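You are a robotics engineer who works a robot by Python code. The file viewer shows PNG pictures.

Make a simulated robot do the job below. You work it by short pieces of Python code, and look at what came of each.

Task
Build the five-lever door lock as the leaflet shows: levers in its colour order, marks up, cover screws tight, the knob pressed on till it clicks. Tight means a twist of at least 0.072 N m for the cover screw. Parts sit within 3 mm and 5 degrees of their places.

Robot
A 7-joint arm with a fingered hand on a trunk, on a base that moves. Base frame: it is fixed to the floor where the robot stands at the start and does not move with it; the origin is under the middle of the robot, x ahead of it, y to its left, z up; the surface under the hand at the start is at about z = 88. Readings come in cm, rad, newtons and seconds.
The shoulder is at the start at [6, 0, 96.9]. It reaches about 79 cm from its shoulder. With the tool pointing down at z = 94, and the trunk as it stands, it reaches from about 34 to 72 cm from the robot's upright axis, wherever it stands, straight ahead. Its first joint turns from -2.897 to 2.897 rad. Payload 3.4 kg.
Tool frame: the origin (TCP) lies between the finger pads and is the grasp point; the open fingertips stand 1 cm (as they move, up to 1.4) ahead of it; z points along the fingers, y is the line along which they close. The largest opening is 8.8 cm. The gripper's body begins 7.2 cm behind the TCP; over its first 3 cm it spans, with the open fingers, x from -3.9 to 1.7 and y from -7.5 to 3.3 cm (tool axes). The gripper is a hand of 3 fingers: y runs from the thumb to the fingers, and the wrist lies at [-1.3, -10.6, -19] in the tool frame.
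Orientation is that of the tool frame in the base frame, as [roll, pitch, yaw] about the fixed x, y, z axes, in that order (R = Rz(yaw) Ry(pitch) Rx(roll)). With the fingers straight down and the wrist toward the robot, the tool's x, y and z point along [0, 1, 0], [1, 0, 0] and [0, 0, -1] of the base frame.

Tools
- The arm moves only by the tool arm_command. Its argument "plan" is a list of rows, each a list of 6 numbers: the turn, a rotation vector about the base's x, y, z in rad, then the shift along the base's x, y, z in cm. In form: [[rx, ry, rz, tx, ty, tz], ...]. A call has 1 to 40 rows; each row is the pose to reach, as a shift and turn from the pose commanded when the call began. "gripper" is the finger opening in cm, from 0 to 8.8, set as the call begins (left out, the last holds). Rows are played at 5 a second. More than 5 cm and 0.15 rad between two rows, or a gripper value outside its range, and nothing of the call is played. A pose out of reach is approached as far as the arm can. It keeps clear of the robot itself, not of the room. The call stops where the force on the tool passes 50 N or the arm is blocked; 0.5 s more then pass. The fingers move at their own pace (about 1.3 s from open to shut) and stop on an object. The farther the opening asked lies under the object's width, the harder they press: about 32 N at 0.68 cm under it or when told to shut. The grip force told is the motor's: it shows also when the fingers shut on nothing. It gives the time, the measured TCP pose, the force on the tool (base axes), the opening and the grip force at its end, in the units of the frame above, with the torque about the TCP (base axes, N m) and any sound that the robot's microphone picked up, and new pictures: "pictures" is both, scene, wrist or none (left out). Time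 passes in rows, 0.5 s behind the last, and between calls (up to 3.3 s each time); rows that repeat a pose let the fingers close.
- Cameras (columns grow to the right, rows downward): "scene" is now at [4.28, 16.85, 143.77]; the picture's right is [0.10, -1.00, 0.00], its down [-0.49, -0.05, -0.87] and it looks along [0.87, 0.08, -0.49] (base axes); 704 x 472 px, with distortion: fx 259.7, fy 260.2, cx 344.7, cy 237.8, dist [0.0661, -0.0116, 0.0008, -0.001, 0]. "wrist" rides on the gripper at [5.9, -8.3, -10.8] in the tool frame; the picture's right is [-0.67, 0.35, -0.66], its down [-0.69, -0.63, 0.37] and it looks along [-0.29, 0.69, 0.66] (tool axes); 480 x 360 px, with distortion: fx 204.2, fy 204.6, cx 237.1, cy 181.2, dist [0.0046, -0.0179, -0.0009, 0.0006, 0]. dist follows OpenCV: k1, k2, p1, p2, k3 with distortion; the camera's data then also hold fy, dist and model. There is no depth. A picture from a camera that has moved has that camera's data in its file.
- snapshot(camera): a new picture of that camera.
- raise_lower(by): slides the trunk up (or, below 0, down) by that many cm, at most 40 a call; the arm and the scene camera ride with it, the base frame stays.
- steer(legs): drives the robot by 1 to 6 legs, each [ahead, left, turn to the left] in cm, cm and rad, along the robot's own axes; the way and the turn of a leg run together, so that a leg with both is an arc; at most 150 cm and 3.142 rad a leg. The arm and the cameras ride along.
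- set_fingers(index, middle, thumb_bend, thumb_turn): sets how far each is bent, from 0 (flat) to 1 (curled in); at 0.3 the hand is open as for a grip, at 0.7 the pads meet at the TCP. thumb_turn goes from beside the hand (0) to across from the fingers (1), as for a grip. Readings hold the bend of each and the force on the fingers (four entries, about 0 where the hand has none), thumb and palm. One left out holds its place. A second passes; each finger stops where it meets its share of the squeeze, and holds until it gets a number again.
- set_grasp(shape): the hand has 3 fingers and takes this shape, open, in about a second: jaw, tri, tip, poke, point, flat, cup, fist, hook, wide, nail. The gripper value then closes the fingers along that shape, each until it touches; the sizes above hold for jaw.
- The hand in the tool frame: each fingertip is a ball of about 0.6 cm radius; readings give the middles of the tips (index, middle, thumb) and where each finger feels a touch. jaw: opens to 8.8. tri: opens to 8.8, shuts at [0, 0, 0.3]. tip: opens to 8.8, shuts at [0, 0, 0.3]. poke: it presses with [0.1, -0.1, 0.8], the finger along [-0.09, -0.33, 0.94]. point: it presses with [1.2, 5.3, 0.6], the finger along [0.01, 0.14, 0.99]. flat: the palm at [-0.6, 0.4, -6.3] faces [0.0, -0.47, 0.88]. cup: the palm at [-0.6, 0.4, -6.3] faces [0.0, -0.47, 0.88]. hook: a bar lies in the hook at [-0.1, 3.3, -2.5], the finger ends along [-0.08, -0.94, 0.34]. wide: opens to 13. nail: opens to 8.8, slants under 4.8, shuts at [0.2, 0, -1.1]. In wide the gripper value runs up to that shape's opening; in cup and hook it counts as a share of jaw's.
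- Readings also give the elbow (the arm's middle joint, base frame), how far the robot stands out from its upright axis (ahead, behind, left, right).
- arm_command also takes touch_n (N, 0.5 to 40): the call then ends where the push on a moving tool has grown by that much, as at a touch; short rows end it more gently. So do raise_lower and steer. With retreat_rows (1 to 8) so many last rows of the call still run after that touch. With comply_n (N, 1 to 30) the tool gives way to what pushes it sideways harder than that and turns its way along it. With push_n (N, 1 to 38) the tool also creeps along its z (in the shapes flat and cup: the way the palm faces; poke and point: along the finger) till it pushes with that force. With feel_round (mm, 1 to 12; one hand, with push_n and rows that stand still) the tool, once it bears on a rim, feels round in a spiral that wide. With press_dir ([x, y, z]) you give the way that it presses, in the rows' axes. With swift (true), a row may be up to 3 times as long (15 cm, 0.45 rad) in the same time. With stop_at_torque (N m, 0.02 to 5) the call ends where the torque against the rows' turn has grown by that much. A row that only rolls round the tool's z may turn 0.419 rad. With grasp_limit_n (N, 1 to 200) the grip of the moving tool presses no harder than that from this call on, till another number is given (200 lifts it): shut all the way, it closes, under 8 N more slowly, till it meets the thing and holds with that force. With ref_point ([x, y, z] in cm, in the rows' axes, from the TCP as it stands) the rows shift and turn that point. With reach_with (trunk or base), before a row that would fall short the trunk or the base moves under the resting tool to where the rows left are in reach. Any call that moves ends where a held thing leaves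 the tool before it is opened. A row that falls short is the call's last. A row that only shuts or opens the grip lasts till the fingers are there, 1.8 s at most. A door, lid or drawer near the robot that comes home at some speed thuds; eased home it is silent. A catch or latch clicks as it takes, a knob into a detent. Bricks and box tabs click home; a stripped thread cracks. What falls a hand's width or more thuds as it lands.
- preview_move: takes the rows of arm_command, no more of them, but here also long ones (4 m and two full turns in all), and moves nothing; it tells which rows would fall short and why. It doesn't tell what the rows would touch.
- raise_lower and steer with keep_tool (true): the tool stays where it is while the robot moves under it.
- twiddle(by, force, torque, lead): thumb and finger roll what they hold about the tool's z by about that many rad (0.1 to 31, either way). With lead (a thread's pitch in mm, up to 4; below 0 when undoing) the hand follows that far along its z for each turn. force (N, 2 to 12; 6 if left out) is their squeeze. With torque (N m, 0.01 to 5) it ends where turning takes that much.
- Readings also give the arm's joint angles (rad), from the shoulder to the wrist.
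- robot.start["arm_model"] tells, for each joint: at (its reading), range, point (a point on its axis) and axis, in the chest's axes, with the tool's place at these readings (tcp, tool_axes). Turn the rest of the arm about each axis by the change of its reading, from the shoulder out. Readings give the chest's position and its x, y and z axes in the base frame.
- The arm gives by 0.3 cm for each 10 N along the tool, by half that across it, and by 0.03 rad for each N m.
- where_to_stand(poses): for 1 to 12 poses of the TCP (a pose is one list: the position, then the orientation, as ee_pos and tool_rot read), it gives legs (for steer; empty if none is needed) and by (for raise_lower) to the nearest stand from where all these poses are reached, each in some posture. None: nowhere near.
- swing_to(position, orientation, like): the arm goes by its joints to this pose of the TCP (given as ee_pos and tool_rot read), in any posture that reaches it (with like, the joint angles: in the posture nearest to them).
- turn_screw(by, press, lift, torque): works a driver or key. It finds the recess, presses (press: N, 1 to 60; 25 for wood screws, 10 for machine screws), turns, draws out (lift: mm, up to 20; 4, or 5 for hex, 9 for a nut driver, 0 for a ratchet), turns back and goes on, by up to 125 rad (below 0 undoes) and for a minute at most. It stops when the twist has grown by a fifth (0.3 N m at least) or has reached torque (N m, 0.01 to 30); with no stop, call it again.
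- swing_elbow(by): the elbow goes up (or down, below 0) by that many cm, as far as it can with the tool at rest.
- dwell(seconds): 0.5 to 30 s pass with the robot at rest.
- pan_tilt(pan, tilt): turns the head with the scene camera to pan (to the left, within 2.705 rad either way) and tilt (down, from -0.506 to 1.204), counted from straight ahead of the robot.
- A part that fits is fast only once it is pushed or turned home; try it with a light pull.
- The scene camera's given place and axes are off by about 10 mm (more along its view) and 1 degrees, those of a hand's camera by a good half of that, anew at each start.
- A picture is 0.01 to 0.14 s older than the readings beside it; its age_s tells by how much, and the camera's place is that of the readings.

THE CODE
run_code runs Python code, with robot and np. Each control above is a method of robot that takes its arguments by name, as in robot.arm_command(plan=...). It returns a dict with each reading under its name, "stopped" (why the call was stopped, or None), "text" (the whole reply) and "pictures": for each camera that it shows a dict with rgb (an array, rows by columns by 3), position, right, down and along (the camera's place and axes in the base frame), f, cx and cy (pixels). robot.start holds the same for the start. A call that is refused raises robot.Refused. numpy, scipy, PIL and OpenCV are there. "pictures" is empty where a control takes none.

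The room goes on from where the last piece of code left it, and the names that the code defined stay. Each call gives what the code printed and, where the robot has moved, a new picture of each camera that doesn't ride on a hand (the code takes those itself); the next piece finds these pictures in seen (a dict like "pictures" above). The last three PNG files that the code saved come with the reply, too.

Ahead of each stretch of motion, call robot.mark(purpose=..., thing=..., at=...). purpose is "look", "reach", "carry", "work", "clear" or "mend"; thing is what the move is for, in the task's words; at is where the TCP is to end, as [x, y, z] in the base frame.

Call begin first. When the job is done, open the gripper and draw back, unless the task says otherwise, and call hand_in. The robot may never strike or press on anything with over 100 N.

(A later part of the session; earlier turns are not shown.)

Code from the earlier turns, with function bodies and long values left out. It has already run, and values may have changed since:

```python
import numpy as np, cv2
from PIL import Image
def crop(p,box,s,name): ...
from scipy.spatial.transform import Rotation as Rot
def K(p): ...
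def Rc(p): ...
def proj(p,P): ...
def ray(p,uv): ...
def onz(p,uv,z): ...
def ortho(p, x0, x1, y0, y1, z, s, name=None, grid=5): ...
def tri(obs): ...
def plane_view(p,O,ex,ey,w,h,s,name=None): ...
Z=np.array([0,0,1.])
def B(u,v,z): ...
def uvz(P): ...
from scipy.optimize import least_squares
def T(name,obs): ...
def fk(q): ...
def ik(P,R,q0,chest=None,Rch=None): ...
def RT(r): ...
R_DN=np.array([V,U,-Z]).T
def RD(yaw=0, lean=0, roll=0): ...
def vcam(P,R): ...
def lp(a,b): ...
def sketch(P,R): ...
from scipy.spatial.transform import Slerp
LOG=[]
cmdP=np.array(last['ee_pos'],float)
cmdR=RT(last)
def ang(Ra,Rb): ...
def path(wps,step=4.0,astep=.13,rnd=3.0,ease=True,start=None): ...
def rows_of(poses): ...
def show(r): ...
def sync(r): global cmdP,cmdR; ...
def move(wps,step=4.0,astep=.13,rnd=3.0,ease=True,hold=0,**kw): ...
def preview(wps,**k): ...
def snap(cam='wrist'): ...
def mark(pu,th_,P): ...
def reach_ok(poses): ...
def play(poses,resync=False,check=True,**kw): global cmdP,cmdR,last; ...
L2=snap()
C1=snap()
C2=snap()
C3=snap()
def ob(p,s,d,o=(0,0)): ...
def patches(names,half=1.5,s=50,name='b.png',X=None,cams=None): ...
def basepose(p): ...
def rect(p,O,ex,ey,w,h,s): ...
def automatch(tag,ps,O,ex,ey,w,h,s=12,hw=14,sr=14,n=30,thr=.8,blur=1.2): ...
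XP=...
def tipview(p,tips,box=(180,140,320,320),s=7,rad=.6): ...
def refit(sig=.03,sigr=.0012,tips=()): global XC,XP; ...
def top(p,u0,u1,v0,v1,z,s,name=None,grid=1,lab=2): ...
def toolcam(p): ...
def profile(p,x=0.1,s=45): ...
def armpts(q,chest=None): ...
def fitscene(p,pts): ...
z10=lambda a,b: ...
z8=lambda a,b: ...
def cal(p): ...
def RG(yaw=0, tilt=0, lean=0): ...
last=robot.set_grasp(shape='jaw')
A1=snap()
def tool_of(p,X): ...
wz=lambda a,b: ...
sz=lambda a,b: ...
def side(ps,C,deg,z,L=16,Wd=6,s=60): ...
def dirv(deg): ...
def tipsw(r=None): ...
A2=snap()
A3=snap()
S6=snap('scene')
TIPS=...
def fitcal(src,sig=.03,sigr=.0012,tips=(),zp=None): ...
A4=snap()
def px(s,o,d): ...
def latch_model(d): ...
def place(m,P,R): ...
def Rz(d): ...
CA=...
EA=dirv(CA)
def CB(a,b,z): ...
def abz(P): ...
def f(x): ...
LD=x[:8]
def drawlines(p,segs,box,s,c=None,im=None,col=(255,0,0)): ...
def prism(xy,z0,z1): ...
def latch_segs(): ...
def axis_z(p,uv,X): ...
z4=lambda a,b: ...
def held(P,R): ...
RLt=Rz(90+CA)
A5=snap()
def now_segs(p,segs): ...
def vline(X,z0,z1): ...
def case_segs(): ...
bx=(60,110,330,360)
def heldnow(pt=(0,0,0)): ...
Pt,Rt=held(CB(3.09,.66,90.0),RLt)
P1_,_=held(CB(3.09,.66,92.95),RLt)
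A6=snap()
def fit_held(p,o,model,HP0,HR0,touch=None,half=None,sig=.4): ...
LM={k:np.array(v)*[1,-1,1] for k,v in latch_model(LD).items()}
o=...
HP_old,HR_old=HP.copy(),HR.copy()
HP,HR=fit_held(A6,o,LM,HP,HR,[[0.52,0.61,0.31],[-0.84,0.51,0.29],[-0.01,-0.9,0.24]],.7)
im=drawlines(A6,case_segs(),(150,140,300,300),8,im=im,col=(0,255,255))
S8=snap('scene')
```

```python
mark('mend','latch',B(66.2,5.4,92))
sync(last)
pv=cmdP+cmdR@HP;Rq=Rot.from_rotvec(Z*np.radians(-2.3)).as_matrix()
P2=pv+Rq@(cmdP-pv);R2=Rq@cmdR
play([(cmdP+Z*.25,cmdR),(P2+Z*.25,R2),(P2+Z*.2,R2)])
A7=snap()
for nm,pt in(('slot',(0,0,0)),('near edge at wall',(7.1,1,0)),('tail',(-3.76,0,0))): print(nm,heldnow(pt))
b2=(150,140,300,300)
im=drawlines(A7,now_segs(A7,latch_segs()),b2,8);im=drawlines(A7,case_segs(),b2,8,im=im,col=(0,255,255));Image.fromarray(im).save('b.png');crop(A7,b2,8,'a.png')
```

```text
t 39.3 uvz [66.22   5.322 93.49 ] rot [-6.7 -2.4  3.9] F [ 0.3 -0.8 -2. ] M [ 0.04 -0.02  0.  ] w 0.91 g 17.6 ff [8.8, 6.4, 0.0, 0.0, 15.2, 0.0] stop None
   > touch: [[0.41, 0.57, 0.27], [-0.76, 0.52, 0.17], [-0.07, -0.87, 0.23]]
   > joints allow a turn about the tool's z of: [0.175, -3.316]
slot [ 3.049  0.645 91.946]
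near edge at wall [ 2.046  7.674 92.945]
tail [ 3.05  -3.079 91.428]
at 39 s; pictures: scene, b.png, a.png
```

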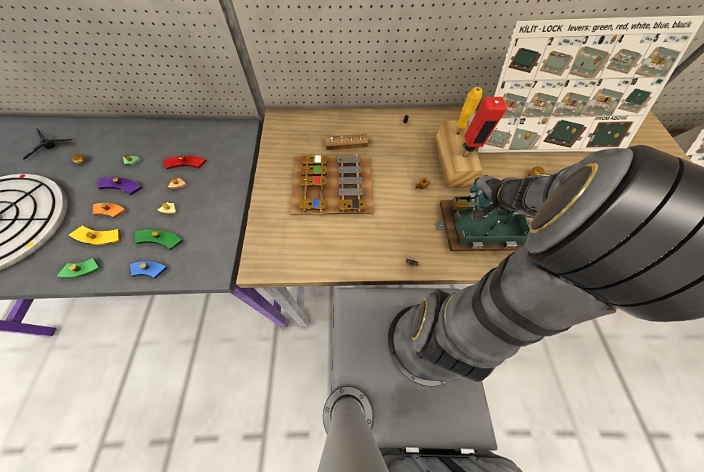

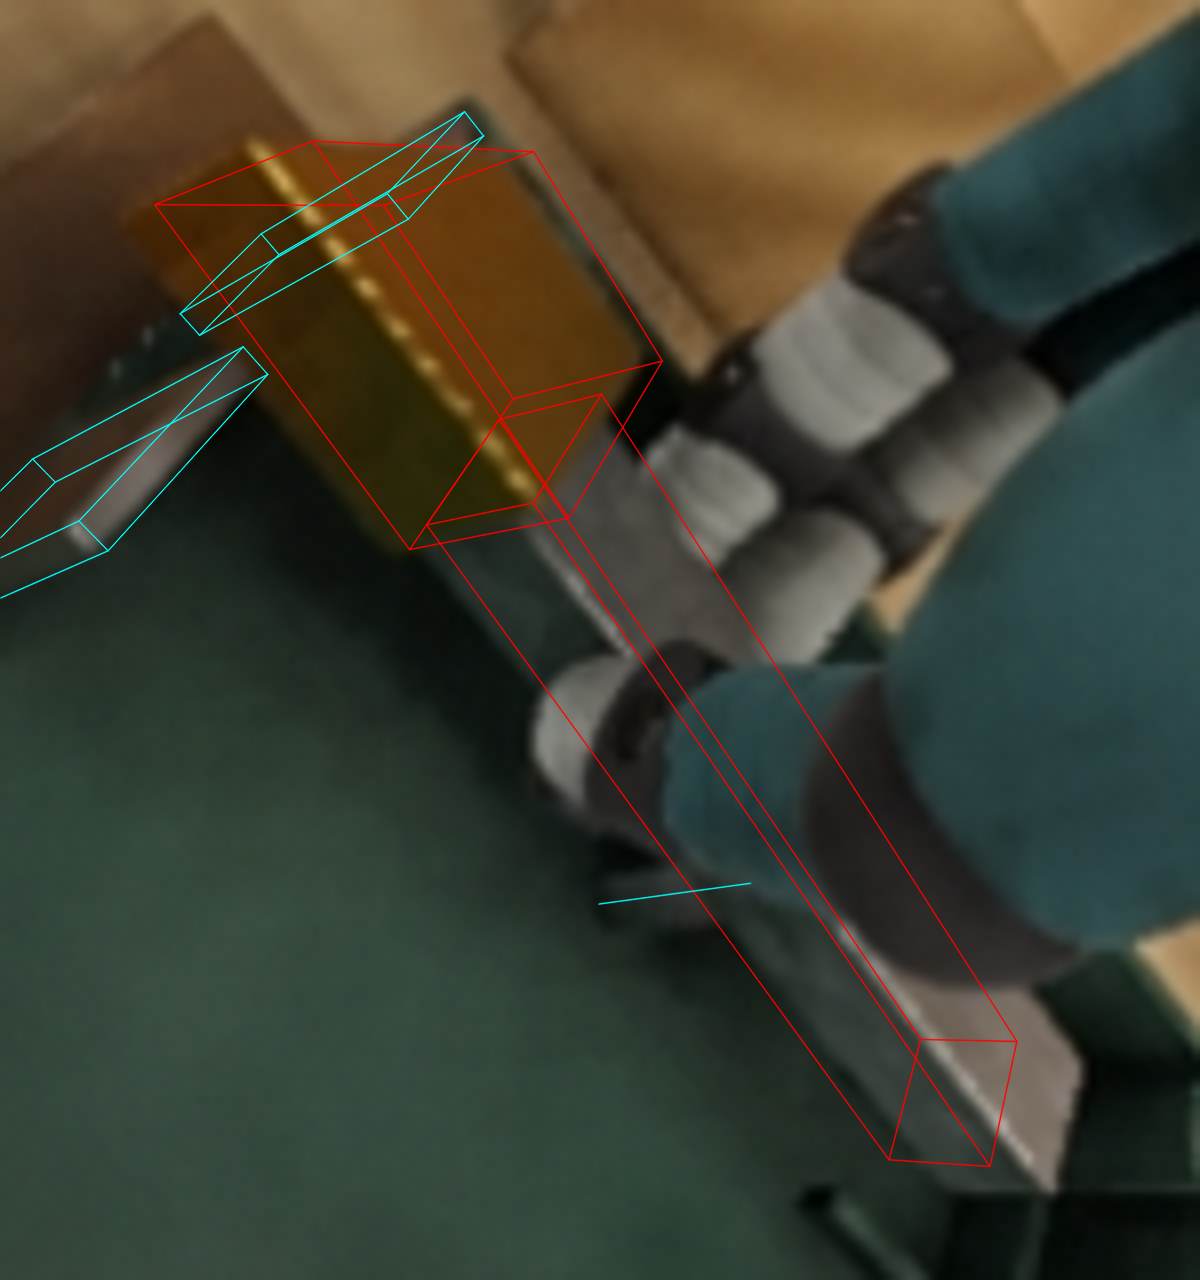

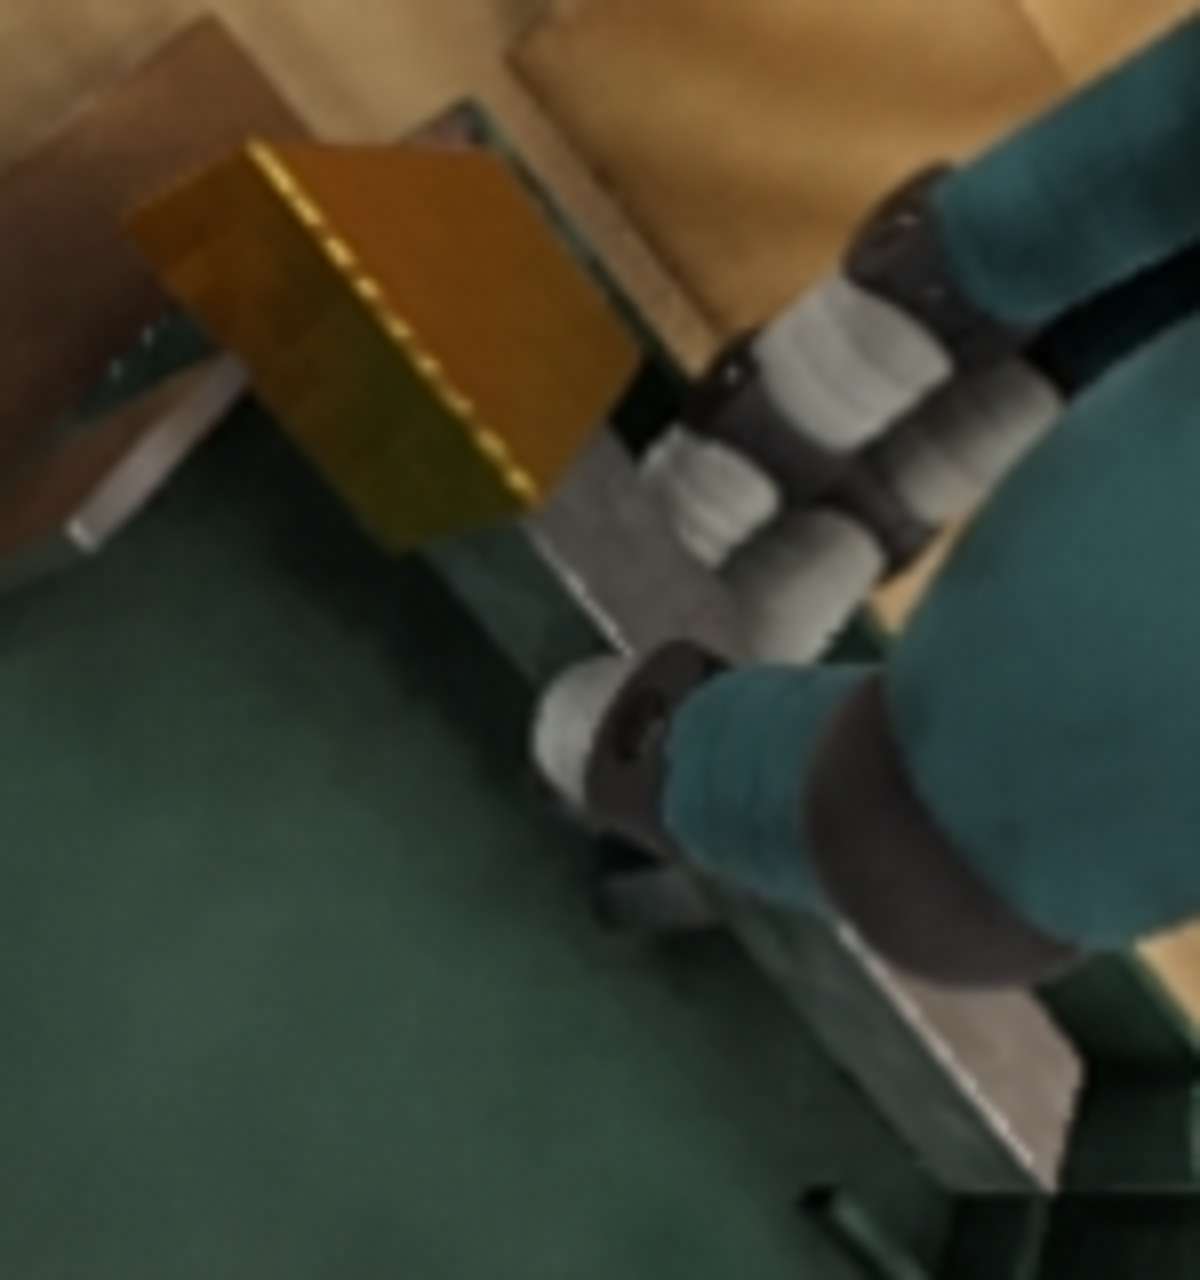

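```python
o=px(8,(150,140),dict(tipt=(251,138),tipb=(120,213),fft=(499,150),frt=(643,357),nrt=(539,509),nrb=(392,556),tnt=(1053,1191),tft=(1086,1063),tnb=(948,1191)))
HP,HR=fit_held(A7,o,LM,HP_old,HR_old,[[0.41,0.57,0.27],[-0.76,0.52,0.17],[-0.07,-0.87,0.23]],.7)
for nm,pt in(('slot',(0,0,0)),('near edge at wall',(7.1,1,0)),('far',(7.1,-1,0)),('tail',(-3.76,0,0))): print(nm,heldnow(pt))
print(np.degrees(uvz(Rot.from_matrix(RT(last)@HR@RLt.T).as_rotvec())))
# case landmarks in these close views
ob(A5,5,dict(bFL=(143,985),bBR=(1171,886),pinP=(875,1122),pinB=(533,1234),post=(1152,1168),tabL=(139,376),wFc=(154,795),wFd=(175,820),bdBL=(577,186)),(60,110))
ob(A6,5,dict(bFL=(187,977),bBR=(1221,883),post=(1215,1165),tabL=(167,345),wFc=(197,773),wFd=(220,799),bdBL=(611,156),wMb=(535,478)),(60,110))
dd=refit(tips=TIPS)
for k in 'bBL bBR bFR bFL pinL pinP pinB post wMa wMb wMc wMd wFa wFb wFc wFd wBa wBb'.split(): print(k,abz(XP[k]))
for p in(A4,A5,A6): print(uvz(dd[p['id']][:3]),dd[p['id']][3:]*1000)
```

```text
res [ 0.4  0.3  1.1  1.4 -0.9  0.5 -0.1 -0.5 -0.9 -1.   1.4 -1.7 -0.3  0.4 -1.1  0.1  1.  -0.8  1.2  1.9 -1.3] d [-0.    -0.033  0.058] [-0.59   1.331 -0.285]
slot [ 2.929  0.564 92.342]
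near edge at wall [ 2.171  7.692 92.514]
far [ 4.17   7.624 92.529]
tail [ 2.801 -3.192 92.247]
[ 1.446 -0.435 -1.956]
cost 80.2 n 341 dp [-0.139  0.098  0.321] +- [0.031 0.029 0.033] dr deg [0.37  0.461 0.397] +- [0.063 0.063 0.049]
bBL [ 4.999  6.86  92.901]
bBR [ 5.01  -6.836 92.832]
bFR [-4.928 -6.849 92.928]
bFL [-4.948  6.87  92.938]
pinL [ 3.117  0.384 91.817]
pinP [-1.971 -0.781 93.434]
pinB [-4.585  1.981 92.217]
post [-0.398 -4.77  94.638]
wMa [ 0.058  7.93  92.926]
wMb [ 0.051  7.624 92.884]
wMc [ 2.02   7.924 92.772]
wMd [ 2.005  7.671 92.858]
wFa [-5.6    7.927 93.036]
wFb [-5.601  7.658 92.973]
wFc [-3.943  7.895 92.886]
wFd [-3.965  7.614 92.838]
wBa [ 4.219  7.931 92.874]
wBb [ 4.204  7.687 92.912]
[ 0.036  0.057 -0.015] [ 0.15  -0.097 -0.806]
[-0.018 -0.029  0.012] [-0.505 -0.339  0.497]
[-0.002 -0.02  -0.02 ] [-0.615  0.155  0.433]
at 39 s; pictures: none, as the robot has not moved
```

```python
mark('carry','latch',B(66.2,5.4,91.3))
sync(last)
RLp=Rot.from_rotvec(EA*np.radians(1.5)).as_matrix()@Rz(90+CA)
Pa,Ra=held(CB(3.11,.64,92.2),RLp);Pb,_=held(CB(3.11,.64,90.0),RLp)
play([(Pa,Ra)]+path([(Pb,Ra)],step=.25,ease=False,start=(Pa,Ra)),touch_n=2.5)
A8=snap()
for nm,pt in(('slot',(0,0,0)),('near edge at wall',(7.1,1,0)),('tail',(-3.76,0,0))): print(nm,heldnow(pt))
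im=drawlines(A8,now_segs(A8,latch_segs()),b2,8);im=drawlines(A8,case_segs(),b2,8,im=im,col=(0,255,255));Image.fromarray(im).save('b.png')
```

```text
t 41.0 uvz [66.303  5.561 92.72 ] rot [-6.8 -2.   5.7] F [ 0.   0.2 -1. ] M [-0.02  0.    0.01] w 0.91 g 18.5 ff [8.7, 7.7, 0.0, 0.0, 15.6, 0.0] stop stopped in row 6: the force on the tool changed by as much as was asked; the commanded pose now lies on the row's line, as far along as the tool got
   > touch: [[0.48, 0.59, 0.29], [-0.77, 0.45, 0.24], [0.11, -0.88, 0.27]]
   > joints allow a turn about the tool's z of: [0.175, -3.316]
   > stopped in row 6: the force on the tool changed by as much as was asked; the commanded pose now lies on the row's line, as far along as the tool got
slot [ 3.101  0.789 91.585]
near edge at wall [ 2.118  7.89  91.739]
tail [ 3.092 -2.97  91.504]
at 41 s; pictures: scene, b.png
```

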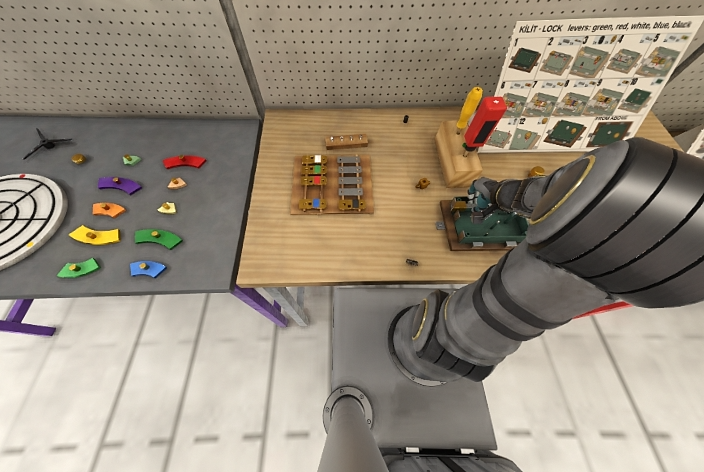

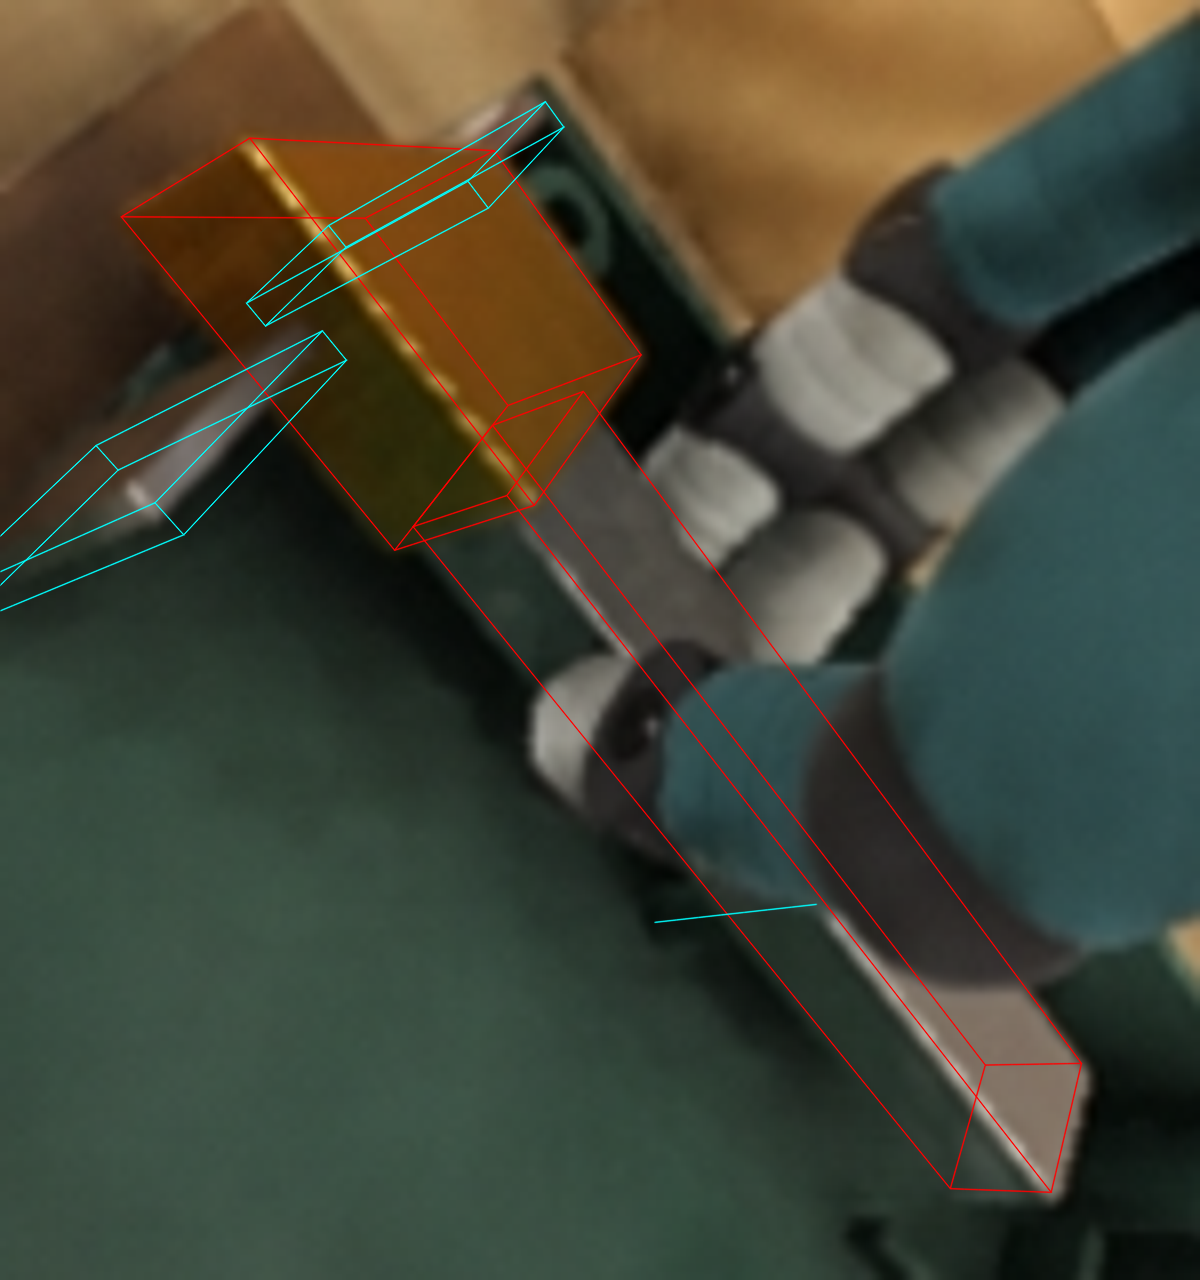

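```python
print('cam-based',uvz(basepose(A8)[0]))
last=robot.dwell(seconds=0.6);show(last);print(last['fingertips'])
A9=snap();print('cam-based',uvz(basepose(A9)[0]));print(np.abs(A9['rgb'].astype(float)-A8['rgb']).mean())
print(cv2.phaseCorrelate(cv2.cvtColor(A8['rgb'][100:300,0:170],cv2.COLOR_RGB2GRAY).astype(np.float32),cv2.cvtColor(A9['rgb'][100:300,0:170],cv2.COLOR_RGB2GRAY).astype(np.float32)))
bx3=(40,110,330,360)
im=drawlines(A9,now_segs(A9,latch_segs()),bx3,5);im=drawlines(A9,case_segs(),bx3,5,im=im,col=(0,255,255));Image.fromarray(im).save('b.png')
```

```text
cam-based [66.324  5.497 92.702]
t 41.6 uvz [66.303  5.561 92.72 ] rot [-6.7 -2.   5.7] F [-1.  -0.7 -0.7] M [-0.03  0.01  0.03] w 0.91 g 18.3 ff [8.7, 7.7, 0.0, 0.1, 15.6, 0.0] stop None
   > mean force: [-0.55, -0.35, -1.21]
   > touch: [[0.45, 0.64, 0.3], [-0.74, 0.39, 0.19], [0.11, -0.92, 0.18]]
[[0.31, 0.89, 0.35], [-0.94, 0.83, 0.19], [0.08, -1.16, 0.2]]
cam-based [66.329  5.498 92.705]
6.3443962191358025
((0.0349552549615737, 0.061868717728728484), 0.8860392776065402)
at 42 s; pictures: scene, b.png
```

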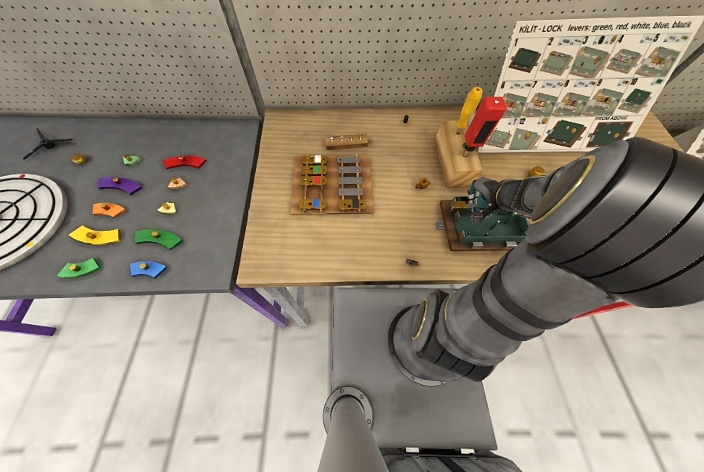

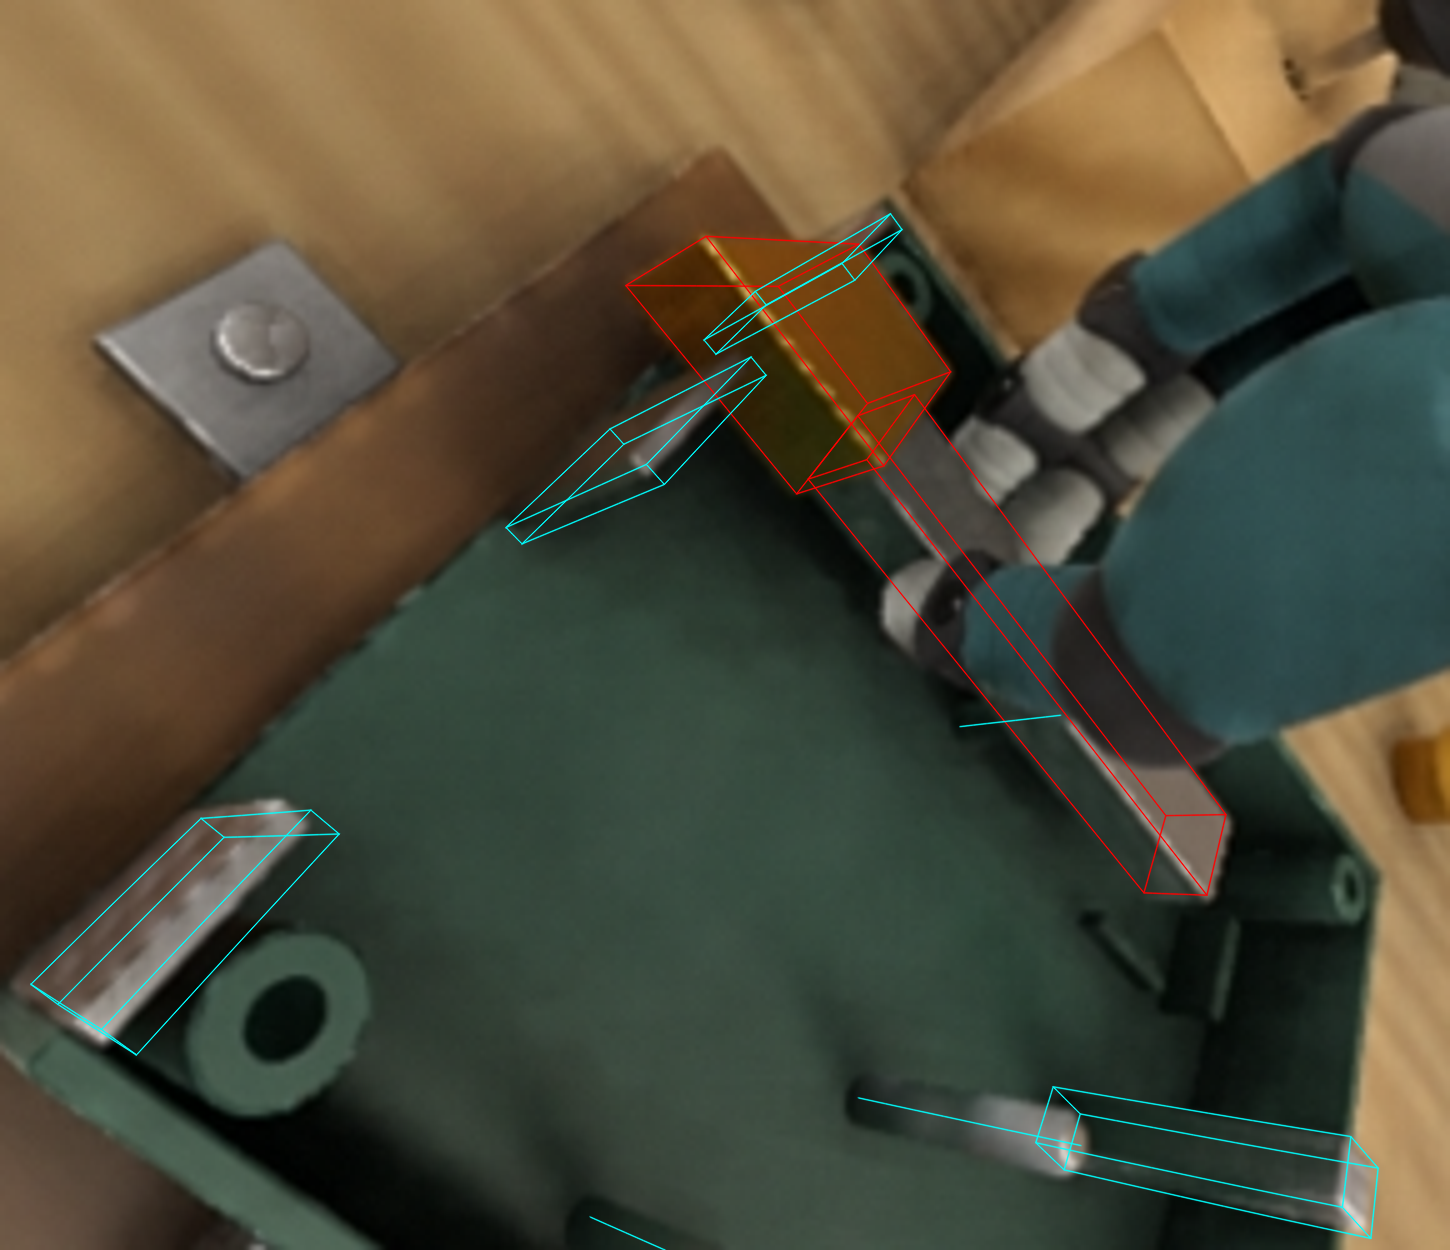

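```python
def pnp(p,o,sig=.1,sigr=.002,verbose=True):
    def mk(x):
        q=dict(p);q['fix']=(p['ee']+x[:3],Rot.from_rotvec(x[3:]).as_matrix()@p['R']);return q
    X=np.array([XP[k] for k in o]);uv=np.array(list(o.values()))
    s=least_squares(lambda x:np.r_[((proj(cal(mk(x)),X)-uv)/.4).ravel(),x[:3]/sig,x[3:]/sigr],np.zeros(6),loss='soft_l1',f_scale=2)
    if verbose: print('pnp',uvz(s.x[:3]),np.degrees(uvz(s.x[3:])),{k:np.round(e*.4,1).tolist() for k,e in zip(o,s.fun[:-6].reshape(-1,2))})
    p['fix']=mk(s.x)['fix'];return s.x
o=px(5,(40,110),dict(bFL=(286,1019),bBR=(1348,888),post=(1360,1202),tabL=(262,341),wFc=(281,797),wFd=(309,820),bdBL=(720,145),wMb=(643,473),wFb=(101,1043)))
pnp(A9,o)
for p in [L2,C1,C2,C3,A1,A2,A3,A4,A5,A6,A9]:
    print(p['id'],'ee-cmd',uvz(p['ee']-p['cmd'][0]),'cam-ee',uvz(basepose(p)[0]-p['ee']),'fix-ee',uvz(p['fix'][0]-p['ee']),'rot ee-cmd',np.round(np.degrees(uvz(Rot.from_matrix(p['R']@p['cmd'][1].T).as_rotvec())),2))
```

```text
pnp [ 0.1   -0.191 -0.015] [ 0.207 -0.045  0.201] {'bFL': [-1.5, -0.5], 'bBR': [0.4, 0.1], 'post': [-0.7, -2.3], 'tabL': [-0.4, -0.4], 'wFc': [1.1, 0.1], 'wFd': [0.4, 0.9], 'bdBL': [0.3, -0.1], 'wMb': [1.0, 0.4], 'wFb': [-0.3, 0.2]}
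1 ee-cmd [-0.186 -0.03   0.04 ] cam-ee [ 0.066 -0.004 -0.154] fix-ee [ 0.018 -0.008  0.004] rot ee-cmd [ 0.11 -0.02 -0.08]
2 ee-cmd [-0.173 -0.249  0.05 ] cam-ee [-0.004 -0.09   0.01 ] fix-ee [-0.058  0.031 -0.026] rot ee-cmd [ 0.06 -0.21 -0.08]
3 ee-cmd [-0.102 -0.007 -0.13 ] cam-ee [-0.1    0.091 -0.042] fix-ee [-0.002 -0.044 -0.002] rot ee-cmd [-0.16 -0.19 -0.23]
4 ee-cmd [-0.088 -0.097 -0.04 ] cam-ee [-0.013  0.009  0.072] fix-ee [0.015 0.017 0.025] rot ee-cmd [-0.23  0.02 -0.02]
6 ee-cmd [-0.031  0.074  0.06 ] cam-ee [-0.02   0.039 -0.128] fix-ee [-0.009 -0.022 -0.015] rot ee-cmd [-0.15 -0.16  0.16]
8 ee-cmd [-0.048 -0.006  0.04 ] cam-ee [-0.192  0.128  0.024] fix-ee [0.003 0.029 0.021] rot ee-cmd [ 0.01  0.16 -0.4 ]
10 ee-cmd [ 0.112 -0.075  0.16 ] cam-ee [-0.089  0.019  0.048] fix-ee [ 0.002 -0.002 -0.002] rot ee-cmd [0.08 0.15 0.12]
12 ee-cmd [ 0.034 -0.046  0.24 ] cam-ee [-0.084  0.068  0.035] fix-ee [ 0.036  0.057 -0.015] rot ee-cmd [-0.1  -0.03  0.42]
14 ee-cmd [ 0.068  0.092 -0.165] cam-ee [-0.115  0.021 -0.04 ] fix-ee [-0.018 -0.029  0.012] rot ee-cmd [ 0.14  0.06 -0.07]
15 ee-cmd [0. 0. 0.] cam-ee [ 0.034  0.071 -0.122] fix-ee [-0.002 -0.02  -0.02 ] rot ee-cmd [0. 0. 0.]
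19 ee-cmd [0. 0. 0.] cam-ee [ 0.027 -0.063 -0.015] fix-ee [ 0.1   -0.191 -0.015] rot ee-cmd [ 0.11  0.01 -0.  ]
at 42 s; pictures: none, as the robot has not moved
```

```python
def rebase(p):
    global cmdP,cmdR
    cmdP,cmdR=p['fix'][0].copy(),p['fix'][1].copy()
def play(poses,resync=False,check=True,**kw):
    global cmdP,cmdR,last
    if check: reach_ok(poses)
    P0,R0=cmdP.copy(),cmdR.copy()
    r=robot.arm_command(plan=rows_of(poses),**kw);last=r
    if resync or 'push_n' in kw or 'comply_n' in kw or 'out of reach' in r['text']: sync(r)
    elif r['stopped']:
        if "row's line" in r['stopped']:
            pp=[(P0,R0)]+list(poses);best=None;E=np.array(r['ee_pos'])
            for (a,Ra),(b,Rb) in zip(pp[:-1],pp[1:]):
                d=b-a;t=np.clip((E-a)@d/max(d@d,1e-9),0,1);e=np.linalg.norm(a+t*d-E)
                if best is None or e<best[0]: best=(e,a+t*d,Slerp([0,1],Rot.from_matrix([Ra,Rb]))(t).as_matrix())
            cmdP,cmdR=best[1],best[2]
        else: sync(r)
    else: cmdP,cmdR=poses[-1][0].copy(),poses[-1][1].copy()
    LOG.append((cmdP.copy(),cmdR.copy(),{k:v for k,v in r.items() if k!='pictures'}));show(r);print('   ee-cmd',uvz(np.array(r['ee_pos'])-cmdP));return r
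def show(r):
    R=RT(r);e=np.degrees(Rot.from_matrix(R@R_DN.T).as_rotvec())
    print('t',r['time_s'],'uvz',uvz(r['ee_pos']),'rot',np.round(uvz(e),1),'F',np.round(uvz(r['ft_force']),1),'M',np.round(uvz(r['wrist_torque']),2),'w',r['width'],'g',r['grip_force'],'ff',r['finger forces'])
    known=set(robot.start.keys())-{'stopped'}
    for l in r['text'].split('\n'):
        if l.split(':')[0] not in known and not l.startswith('joints allow'): print('   >',l.split('; the commanded')[0])
def heldnow(pt=(0,0,0)): return abz(cmdP+cmdR@(HP+HR@np.array(pt,float)))
rebase(A9);print(heldnow(),heldnow((7.1,0,0)))
d=EA*(3.115-heldnow()[0])
play([(cmdP+d,cmdR)]+path([(cmdP+d-Z*1.6,cmdR)],step=.2,ease=False,start=(cmdP+d,cmdR)),touch_n=3.5)
A10=snap();print(heldnow(),heldnow((7.1,0,0)),last['fingertips'])
im=drawlines(A10,now_segs(A10,latch_segs()),bx3,5);im=drawlines(A10,case_segs(),bx3,5,im=im,col=(0,255,255));Image.fromarray(im).save('b.png')
```

```text
[ 3.21   0.602 91.553] [ 3.201  7.699 91.746]
t 42.9 uvz [66.247  5.53  92.7  ] rot [-6.8 -2.   5.7] F [ 1.4  0.1 -2.3] M [-0.02 -0.05 -0.07] w 0.9 g 17.9 ff [9.5, 8.5, 0.0, 0.0, 14.9, 0.0]
   > touch: [[0.47, 0.63, 0.28], [-0.73, 0.52, 0.23], [-0.02, -0.94, 0.18]]
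   > stopped in row 4: the force on the tool changed by as much as was asked
   ee-cmd [-0.062  0.162  0.   ]
[ 3.115  0.602 91.548] [ 3.106  7.699 91.74 ] [[0.31, 0.89, 0.35], [-0.94, 0.83, 0.19], [-0.01, -1.14, 0.17]]
at 43 s; pictures: scene, b.png
```

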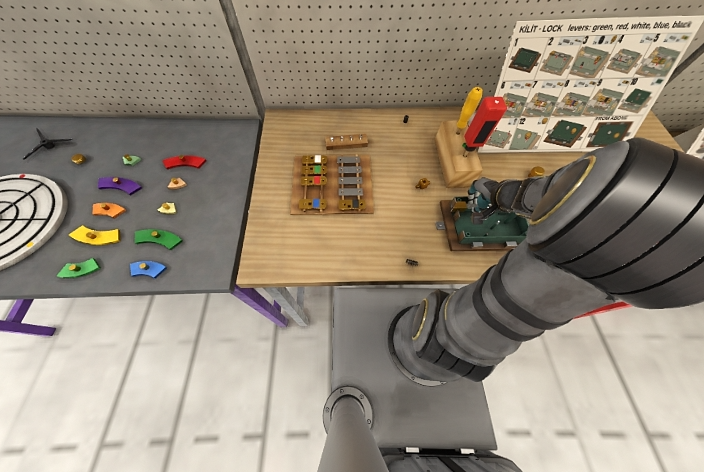

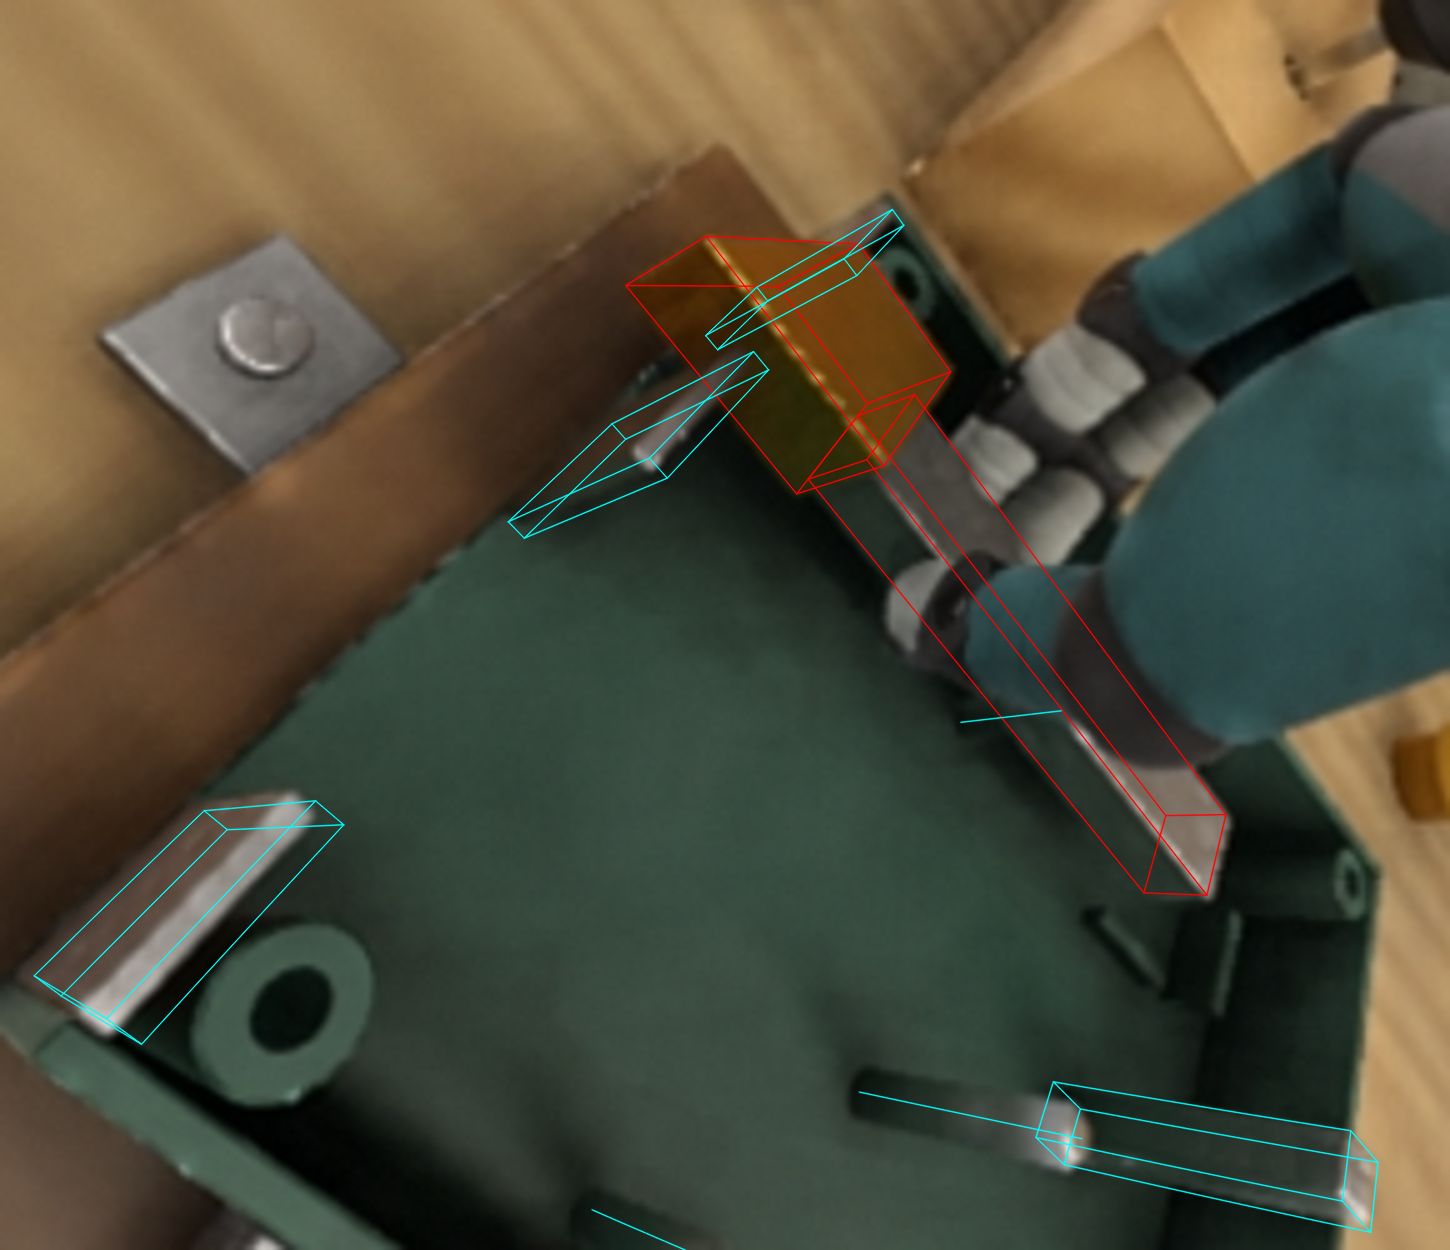

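```python
Rq=Rot.from_rotvec(EA*np.radians(6.5)).as_matrix()
pv=cmdP+cmdR@np.array([0,0,.3]);d=EA*.06+Z*.03
P2=pv+Rq@(cmdP-pv)+d
play(path([(P2,Rq@cmdR)],step=.3,astep=.04,ease=False)+[(P2,Rq@cmdR)]*2)
A11=snap();print(heldnow(),heldnow((7.1,0,0)),heldnow((-3.76,0,0)),last['fingertips'])
im=drawlines(A11,now_segs(A11,latch_segs()),bx3,5);im=drawlines(A11,case_segs(),bx3,5,im=im,col=(0,255,255));Image.fromarray(im).save('b.png')
```

```text
t 43.9 uvz [66.264  5.395 92.77 ] rot [-0.3 -2.2  5.7] F [1.6 0.3 0.8] M [-0.05 -0.07 -0.01] w 0.9 g 18.4 ff [9.2, 11.8, 0.1, 0.1, 14.9, 0.0]
   > mean force: [1.78, 0.99, 1.29]
   > touch: [[0.56, 0.51, 0.34], [-0.75, 0.53, 0.18], [0.03, -0.92, 0.18]]
   ee-cmd [-0.105  0.06   0.038]
[ 3.175  0.718 91.248] [ 3.166  7.748 92.243] [ 3.18  -3.005 90.721] [[0.31, 0.89, 0.35], [-0.94, 0.83, 0.19], [-0.01, -1.14, 0.17]]
at 44 s; pictures: scene, b.png
```

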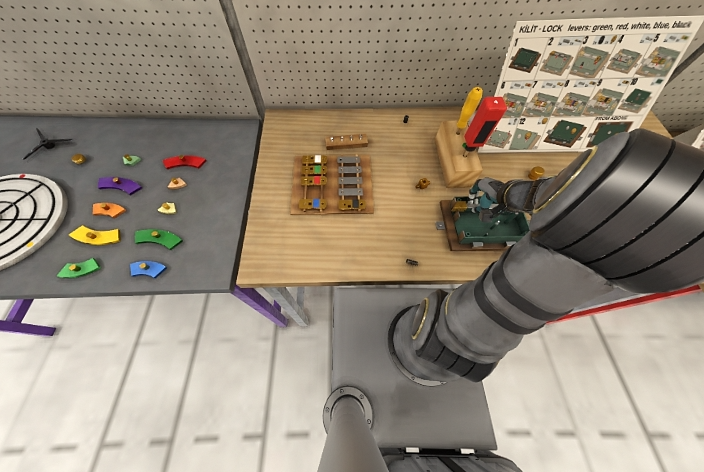

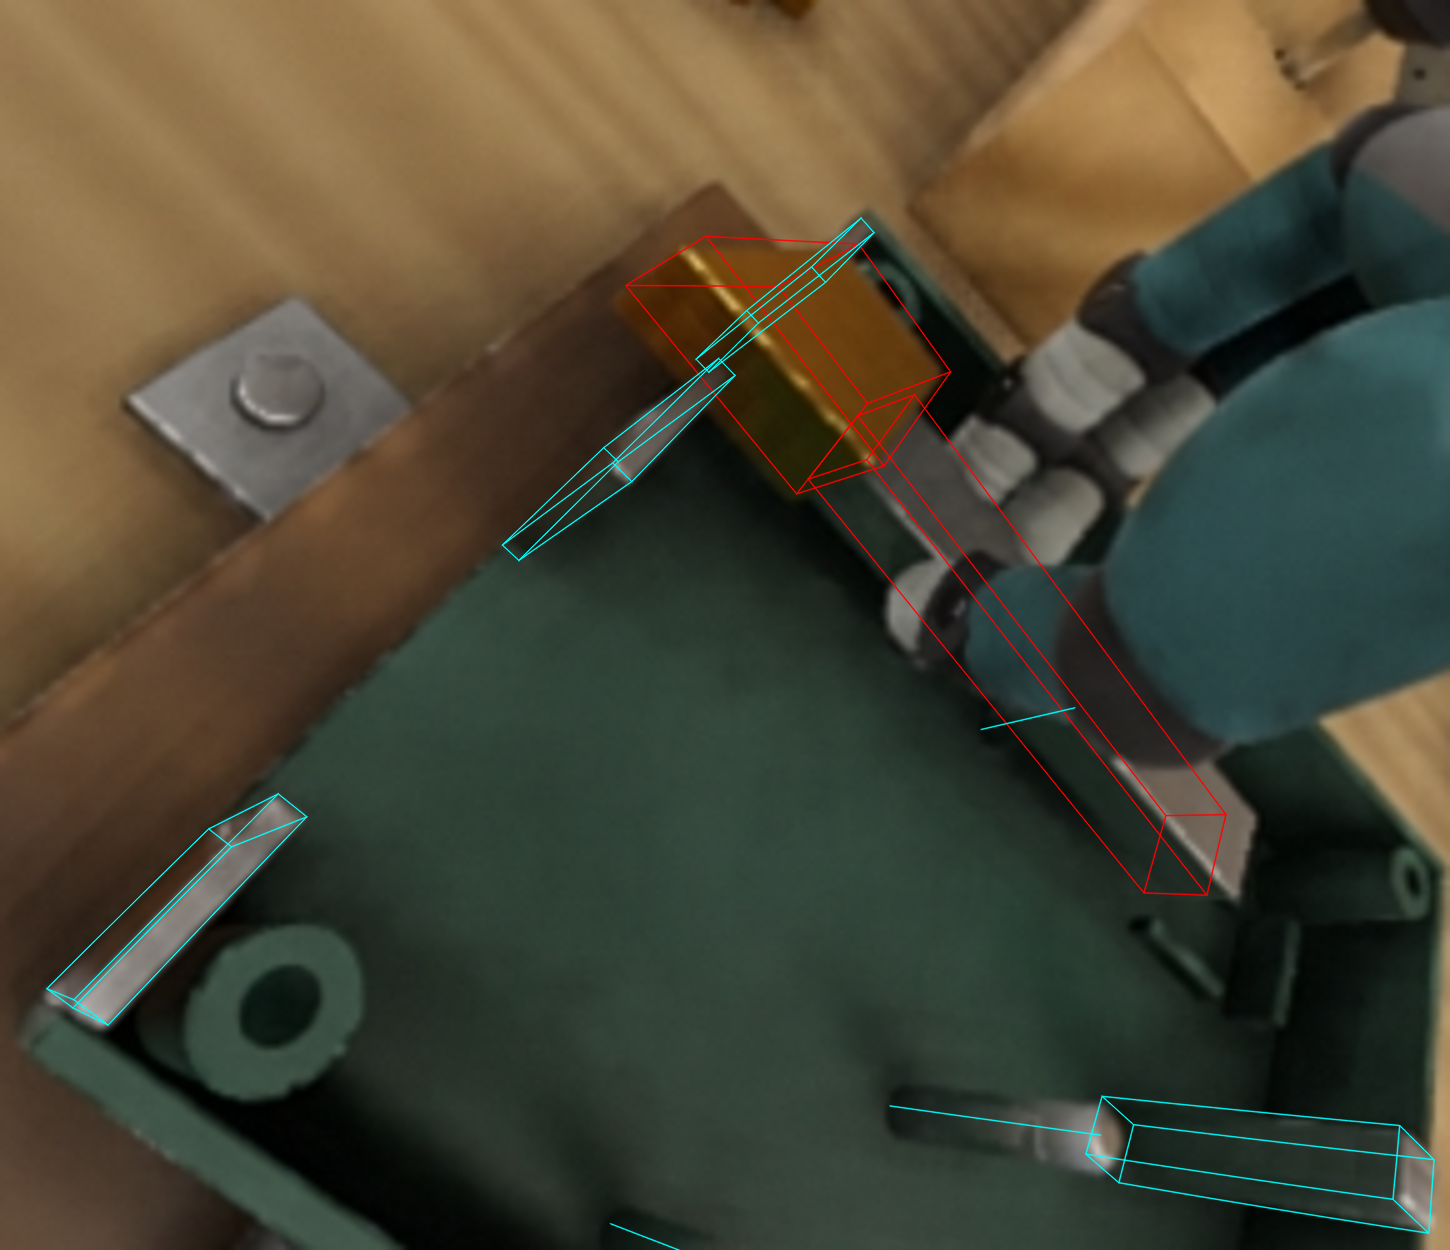

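```python
o=px(5,(40,110),dict(tipt=(686,245),tipb=(614,302),fft=(849,251),nrt=(875,466),nrb=(793,501),tnt=(1239,899),tft=(1257,820)))
hp,hr=fit_held(A11,o,LM,HP,HR,[[0.56,0.51,0.34],[-0.75,0.53,0.18],[0.03,-0.92,0.18]],.7)
print([abz(A11['ee']+A11['R']@(hp+hr@np.array(t))) for t in((0,0,0),(7.1,0,0))])
mark('mend','latch',B(66.4,5.4,92.7))
play([(cmdP+EA*.13,cmdR)]*3)
A12=snap();print(heldnow(),heldnow((7.1,0,0)),heldnow((-3.76,0,0)),last['fingertips'])
im=drawlines(A12,now_segs(A12,latch_segs()),bx3,5);im=drawlines(A12,case_segs(),bx3,5,im=im,col=(0,255,255));Image.fromarray(im).save('b.png')
```

```text
res [ 0.2  0.4  1.6 -0.4 -2.3 -0.1 -0.1 -0.1  1.2 -0.2 -0.3  0.7 -0.1 -1.  -0.1  2.2 -0.3] d [-0.131 -0.028 -0.258] [ 0.181 -4.572  0.433]
[array([ 3.033,  0.642, 91.557]), array([ 3.118,  7.73 , 91.958])]
t 44.8 uvz [66.444  5.323 92.67 ] rot [-0.3 -2.2  5.4] F [-1.8 -1.6  0.9] M [-0.01 -0.08 -0.08] w 0.82 g 17.4 ff [10.0, 11.5, 0.0, 0.0, 16.8, 0.0]
   > mean force: [-1.77, -0.07, 1.08]
   > touch: [[0.69, 0.56, 0.31], [-0.88, 0.33, 0.24], [-0.03, -0.94, 0.22]]
   ee-cmd [-0.055 -0.014 -0.062]
[ 3.305  0.718 91.248] [ 3.296  7.748 92.243] [ 3.31  -3.005 90.721] [[0.58, 0.94, 0.36], [-0.84, 0.83, 0.35], [-0.01, -1.14, 0.17]]
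at 45 s; pictures: scene, b.png
```

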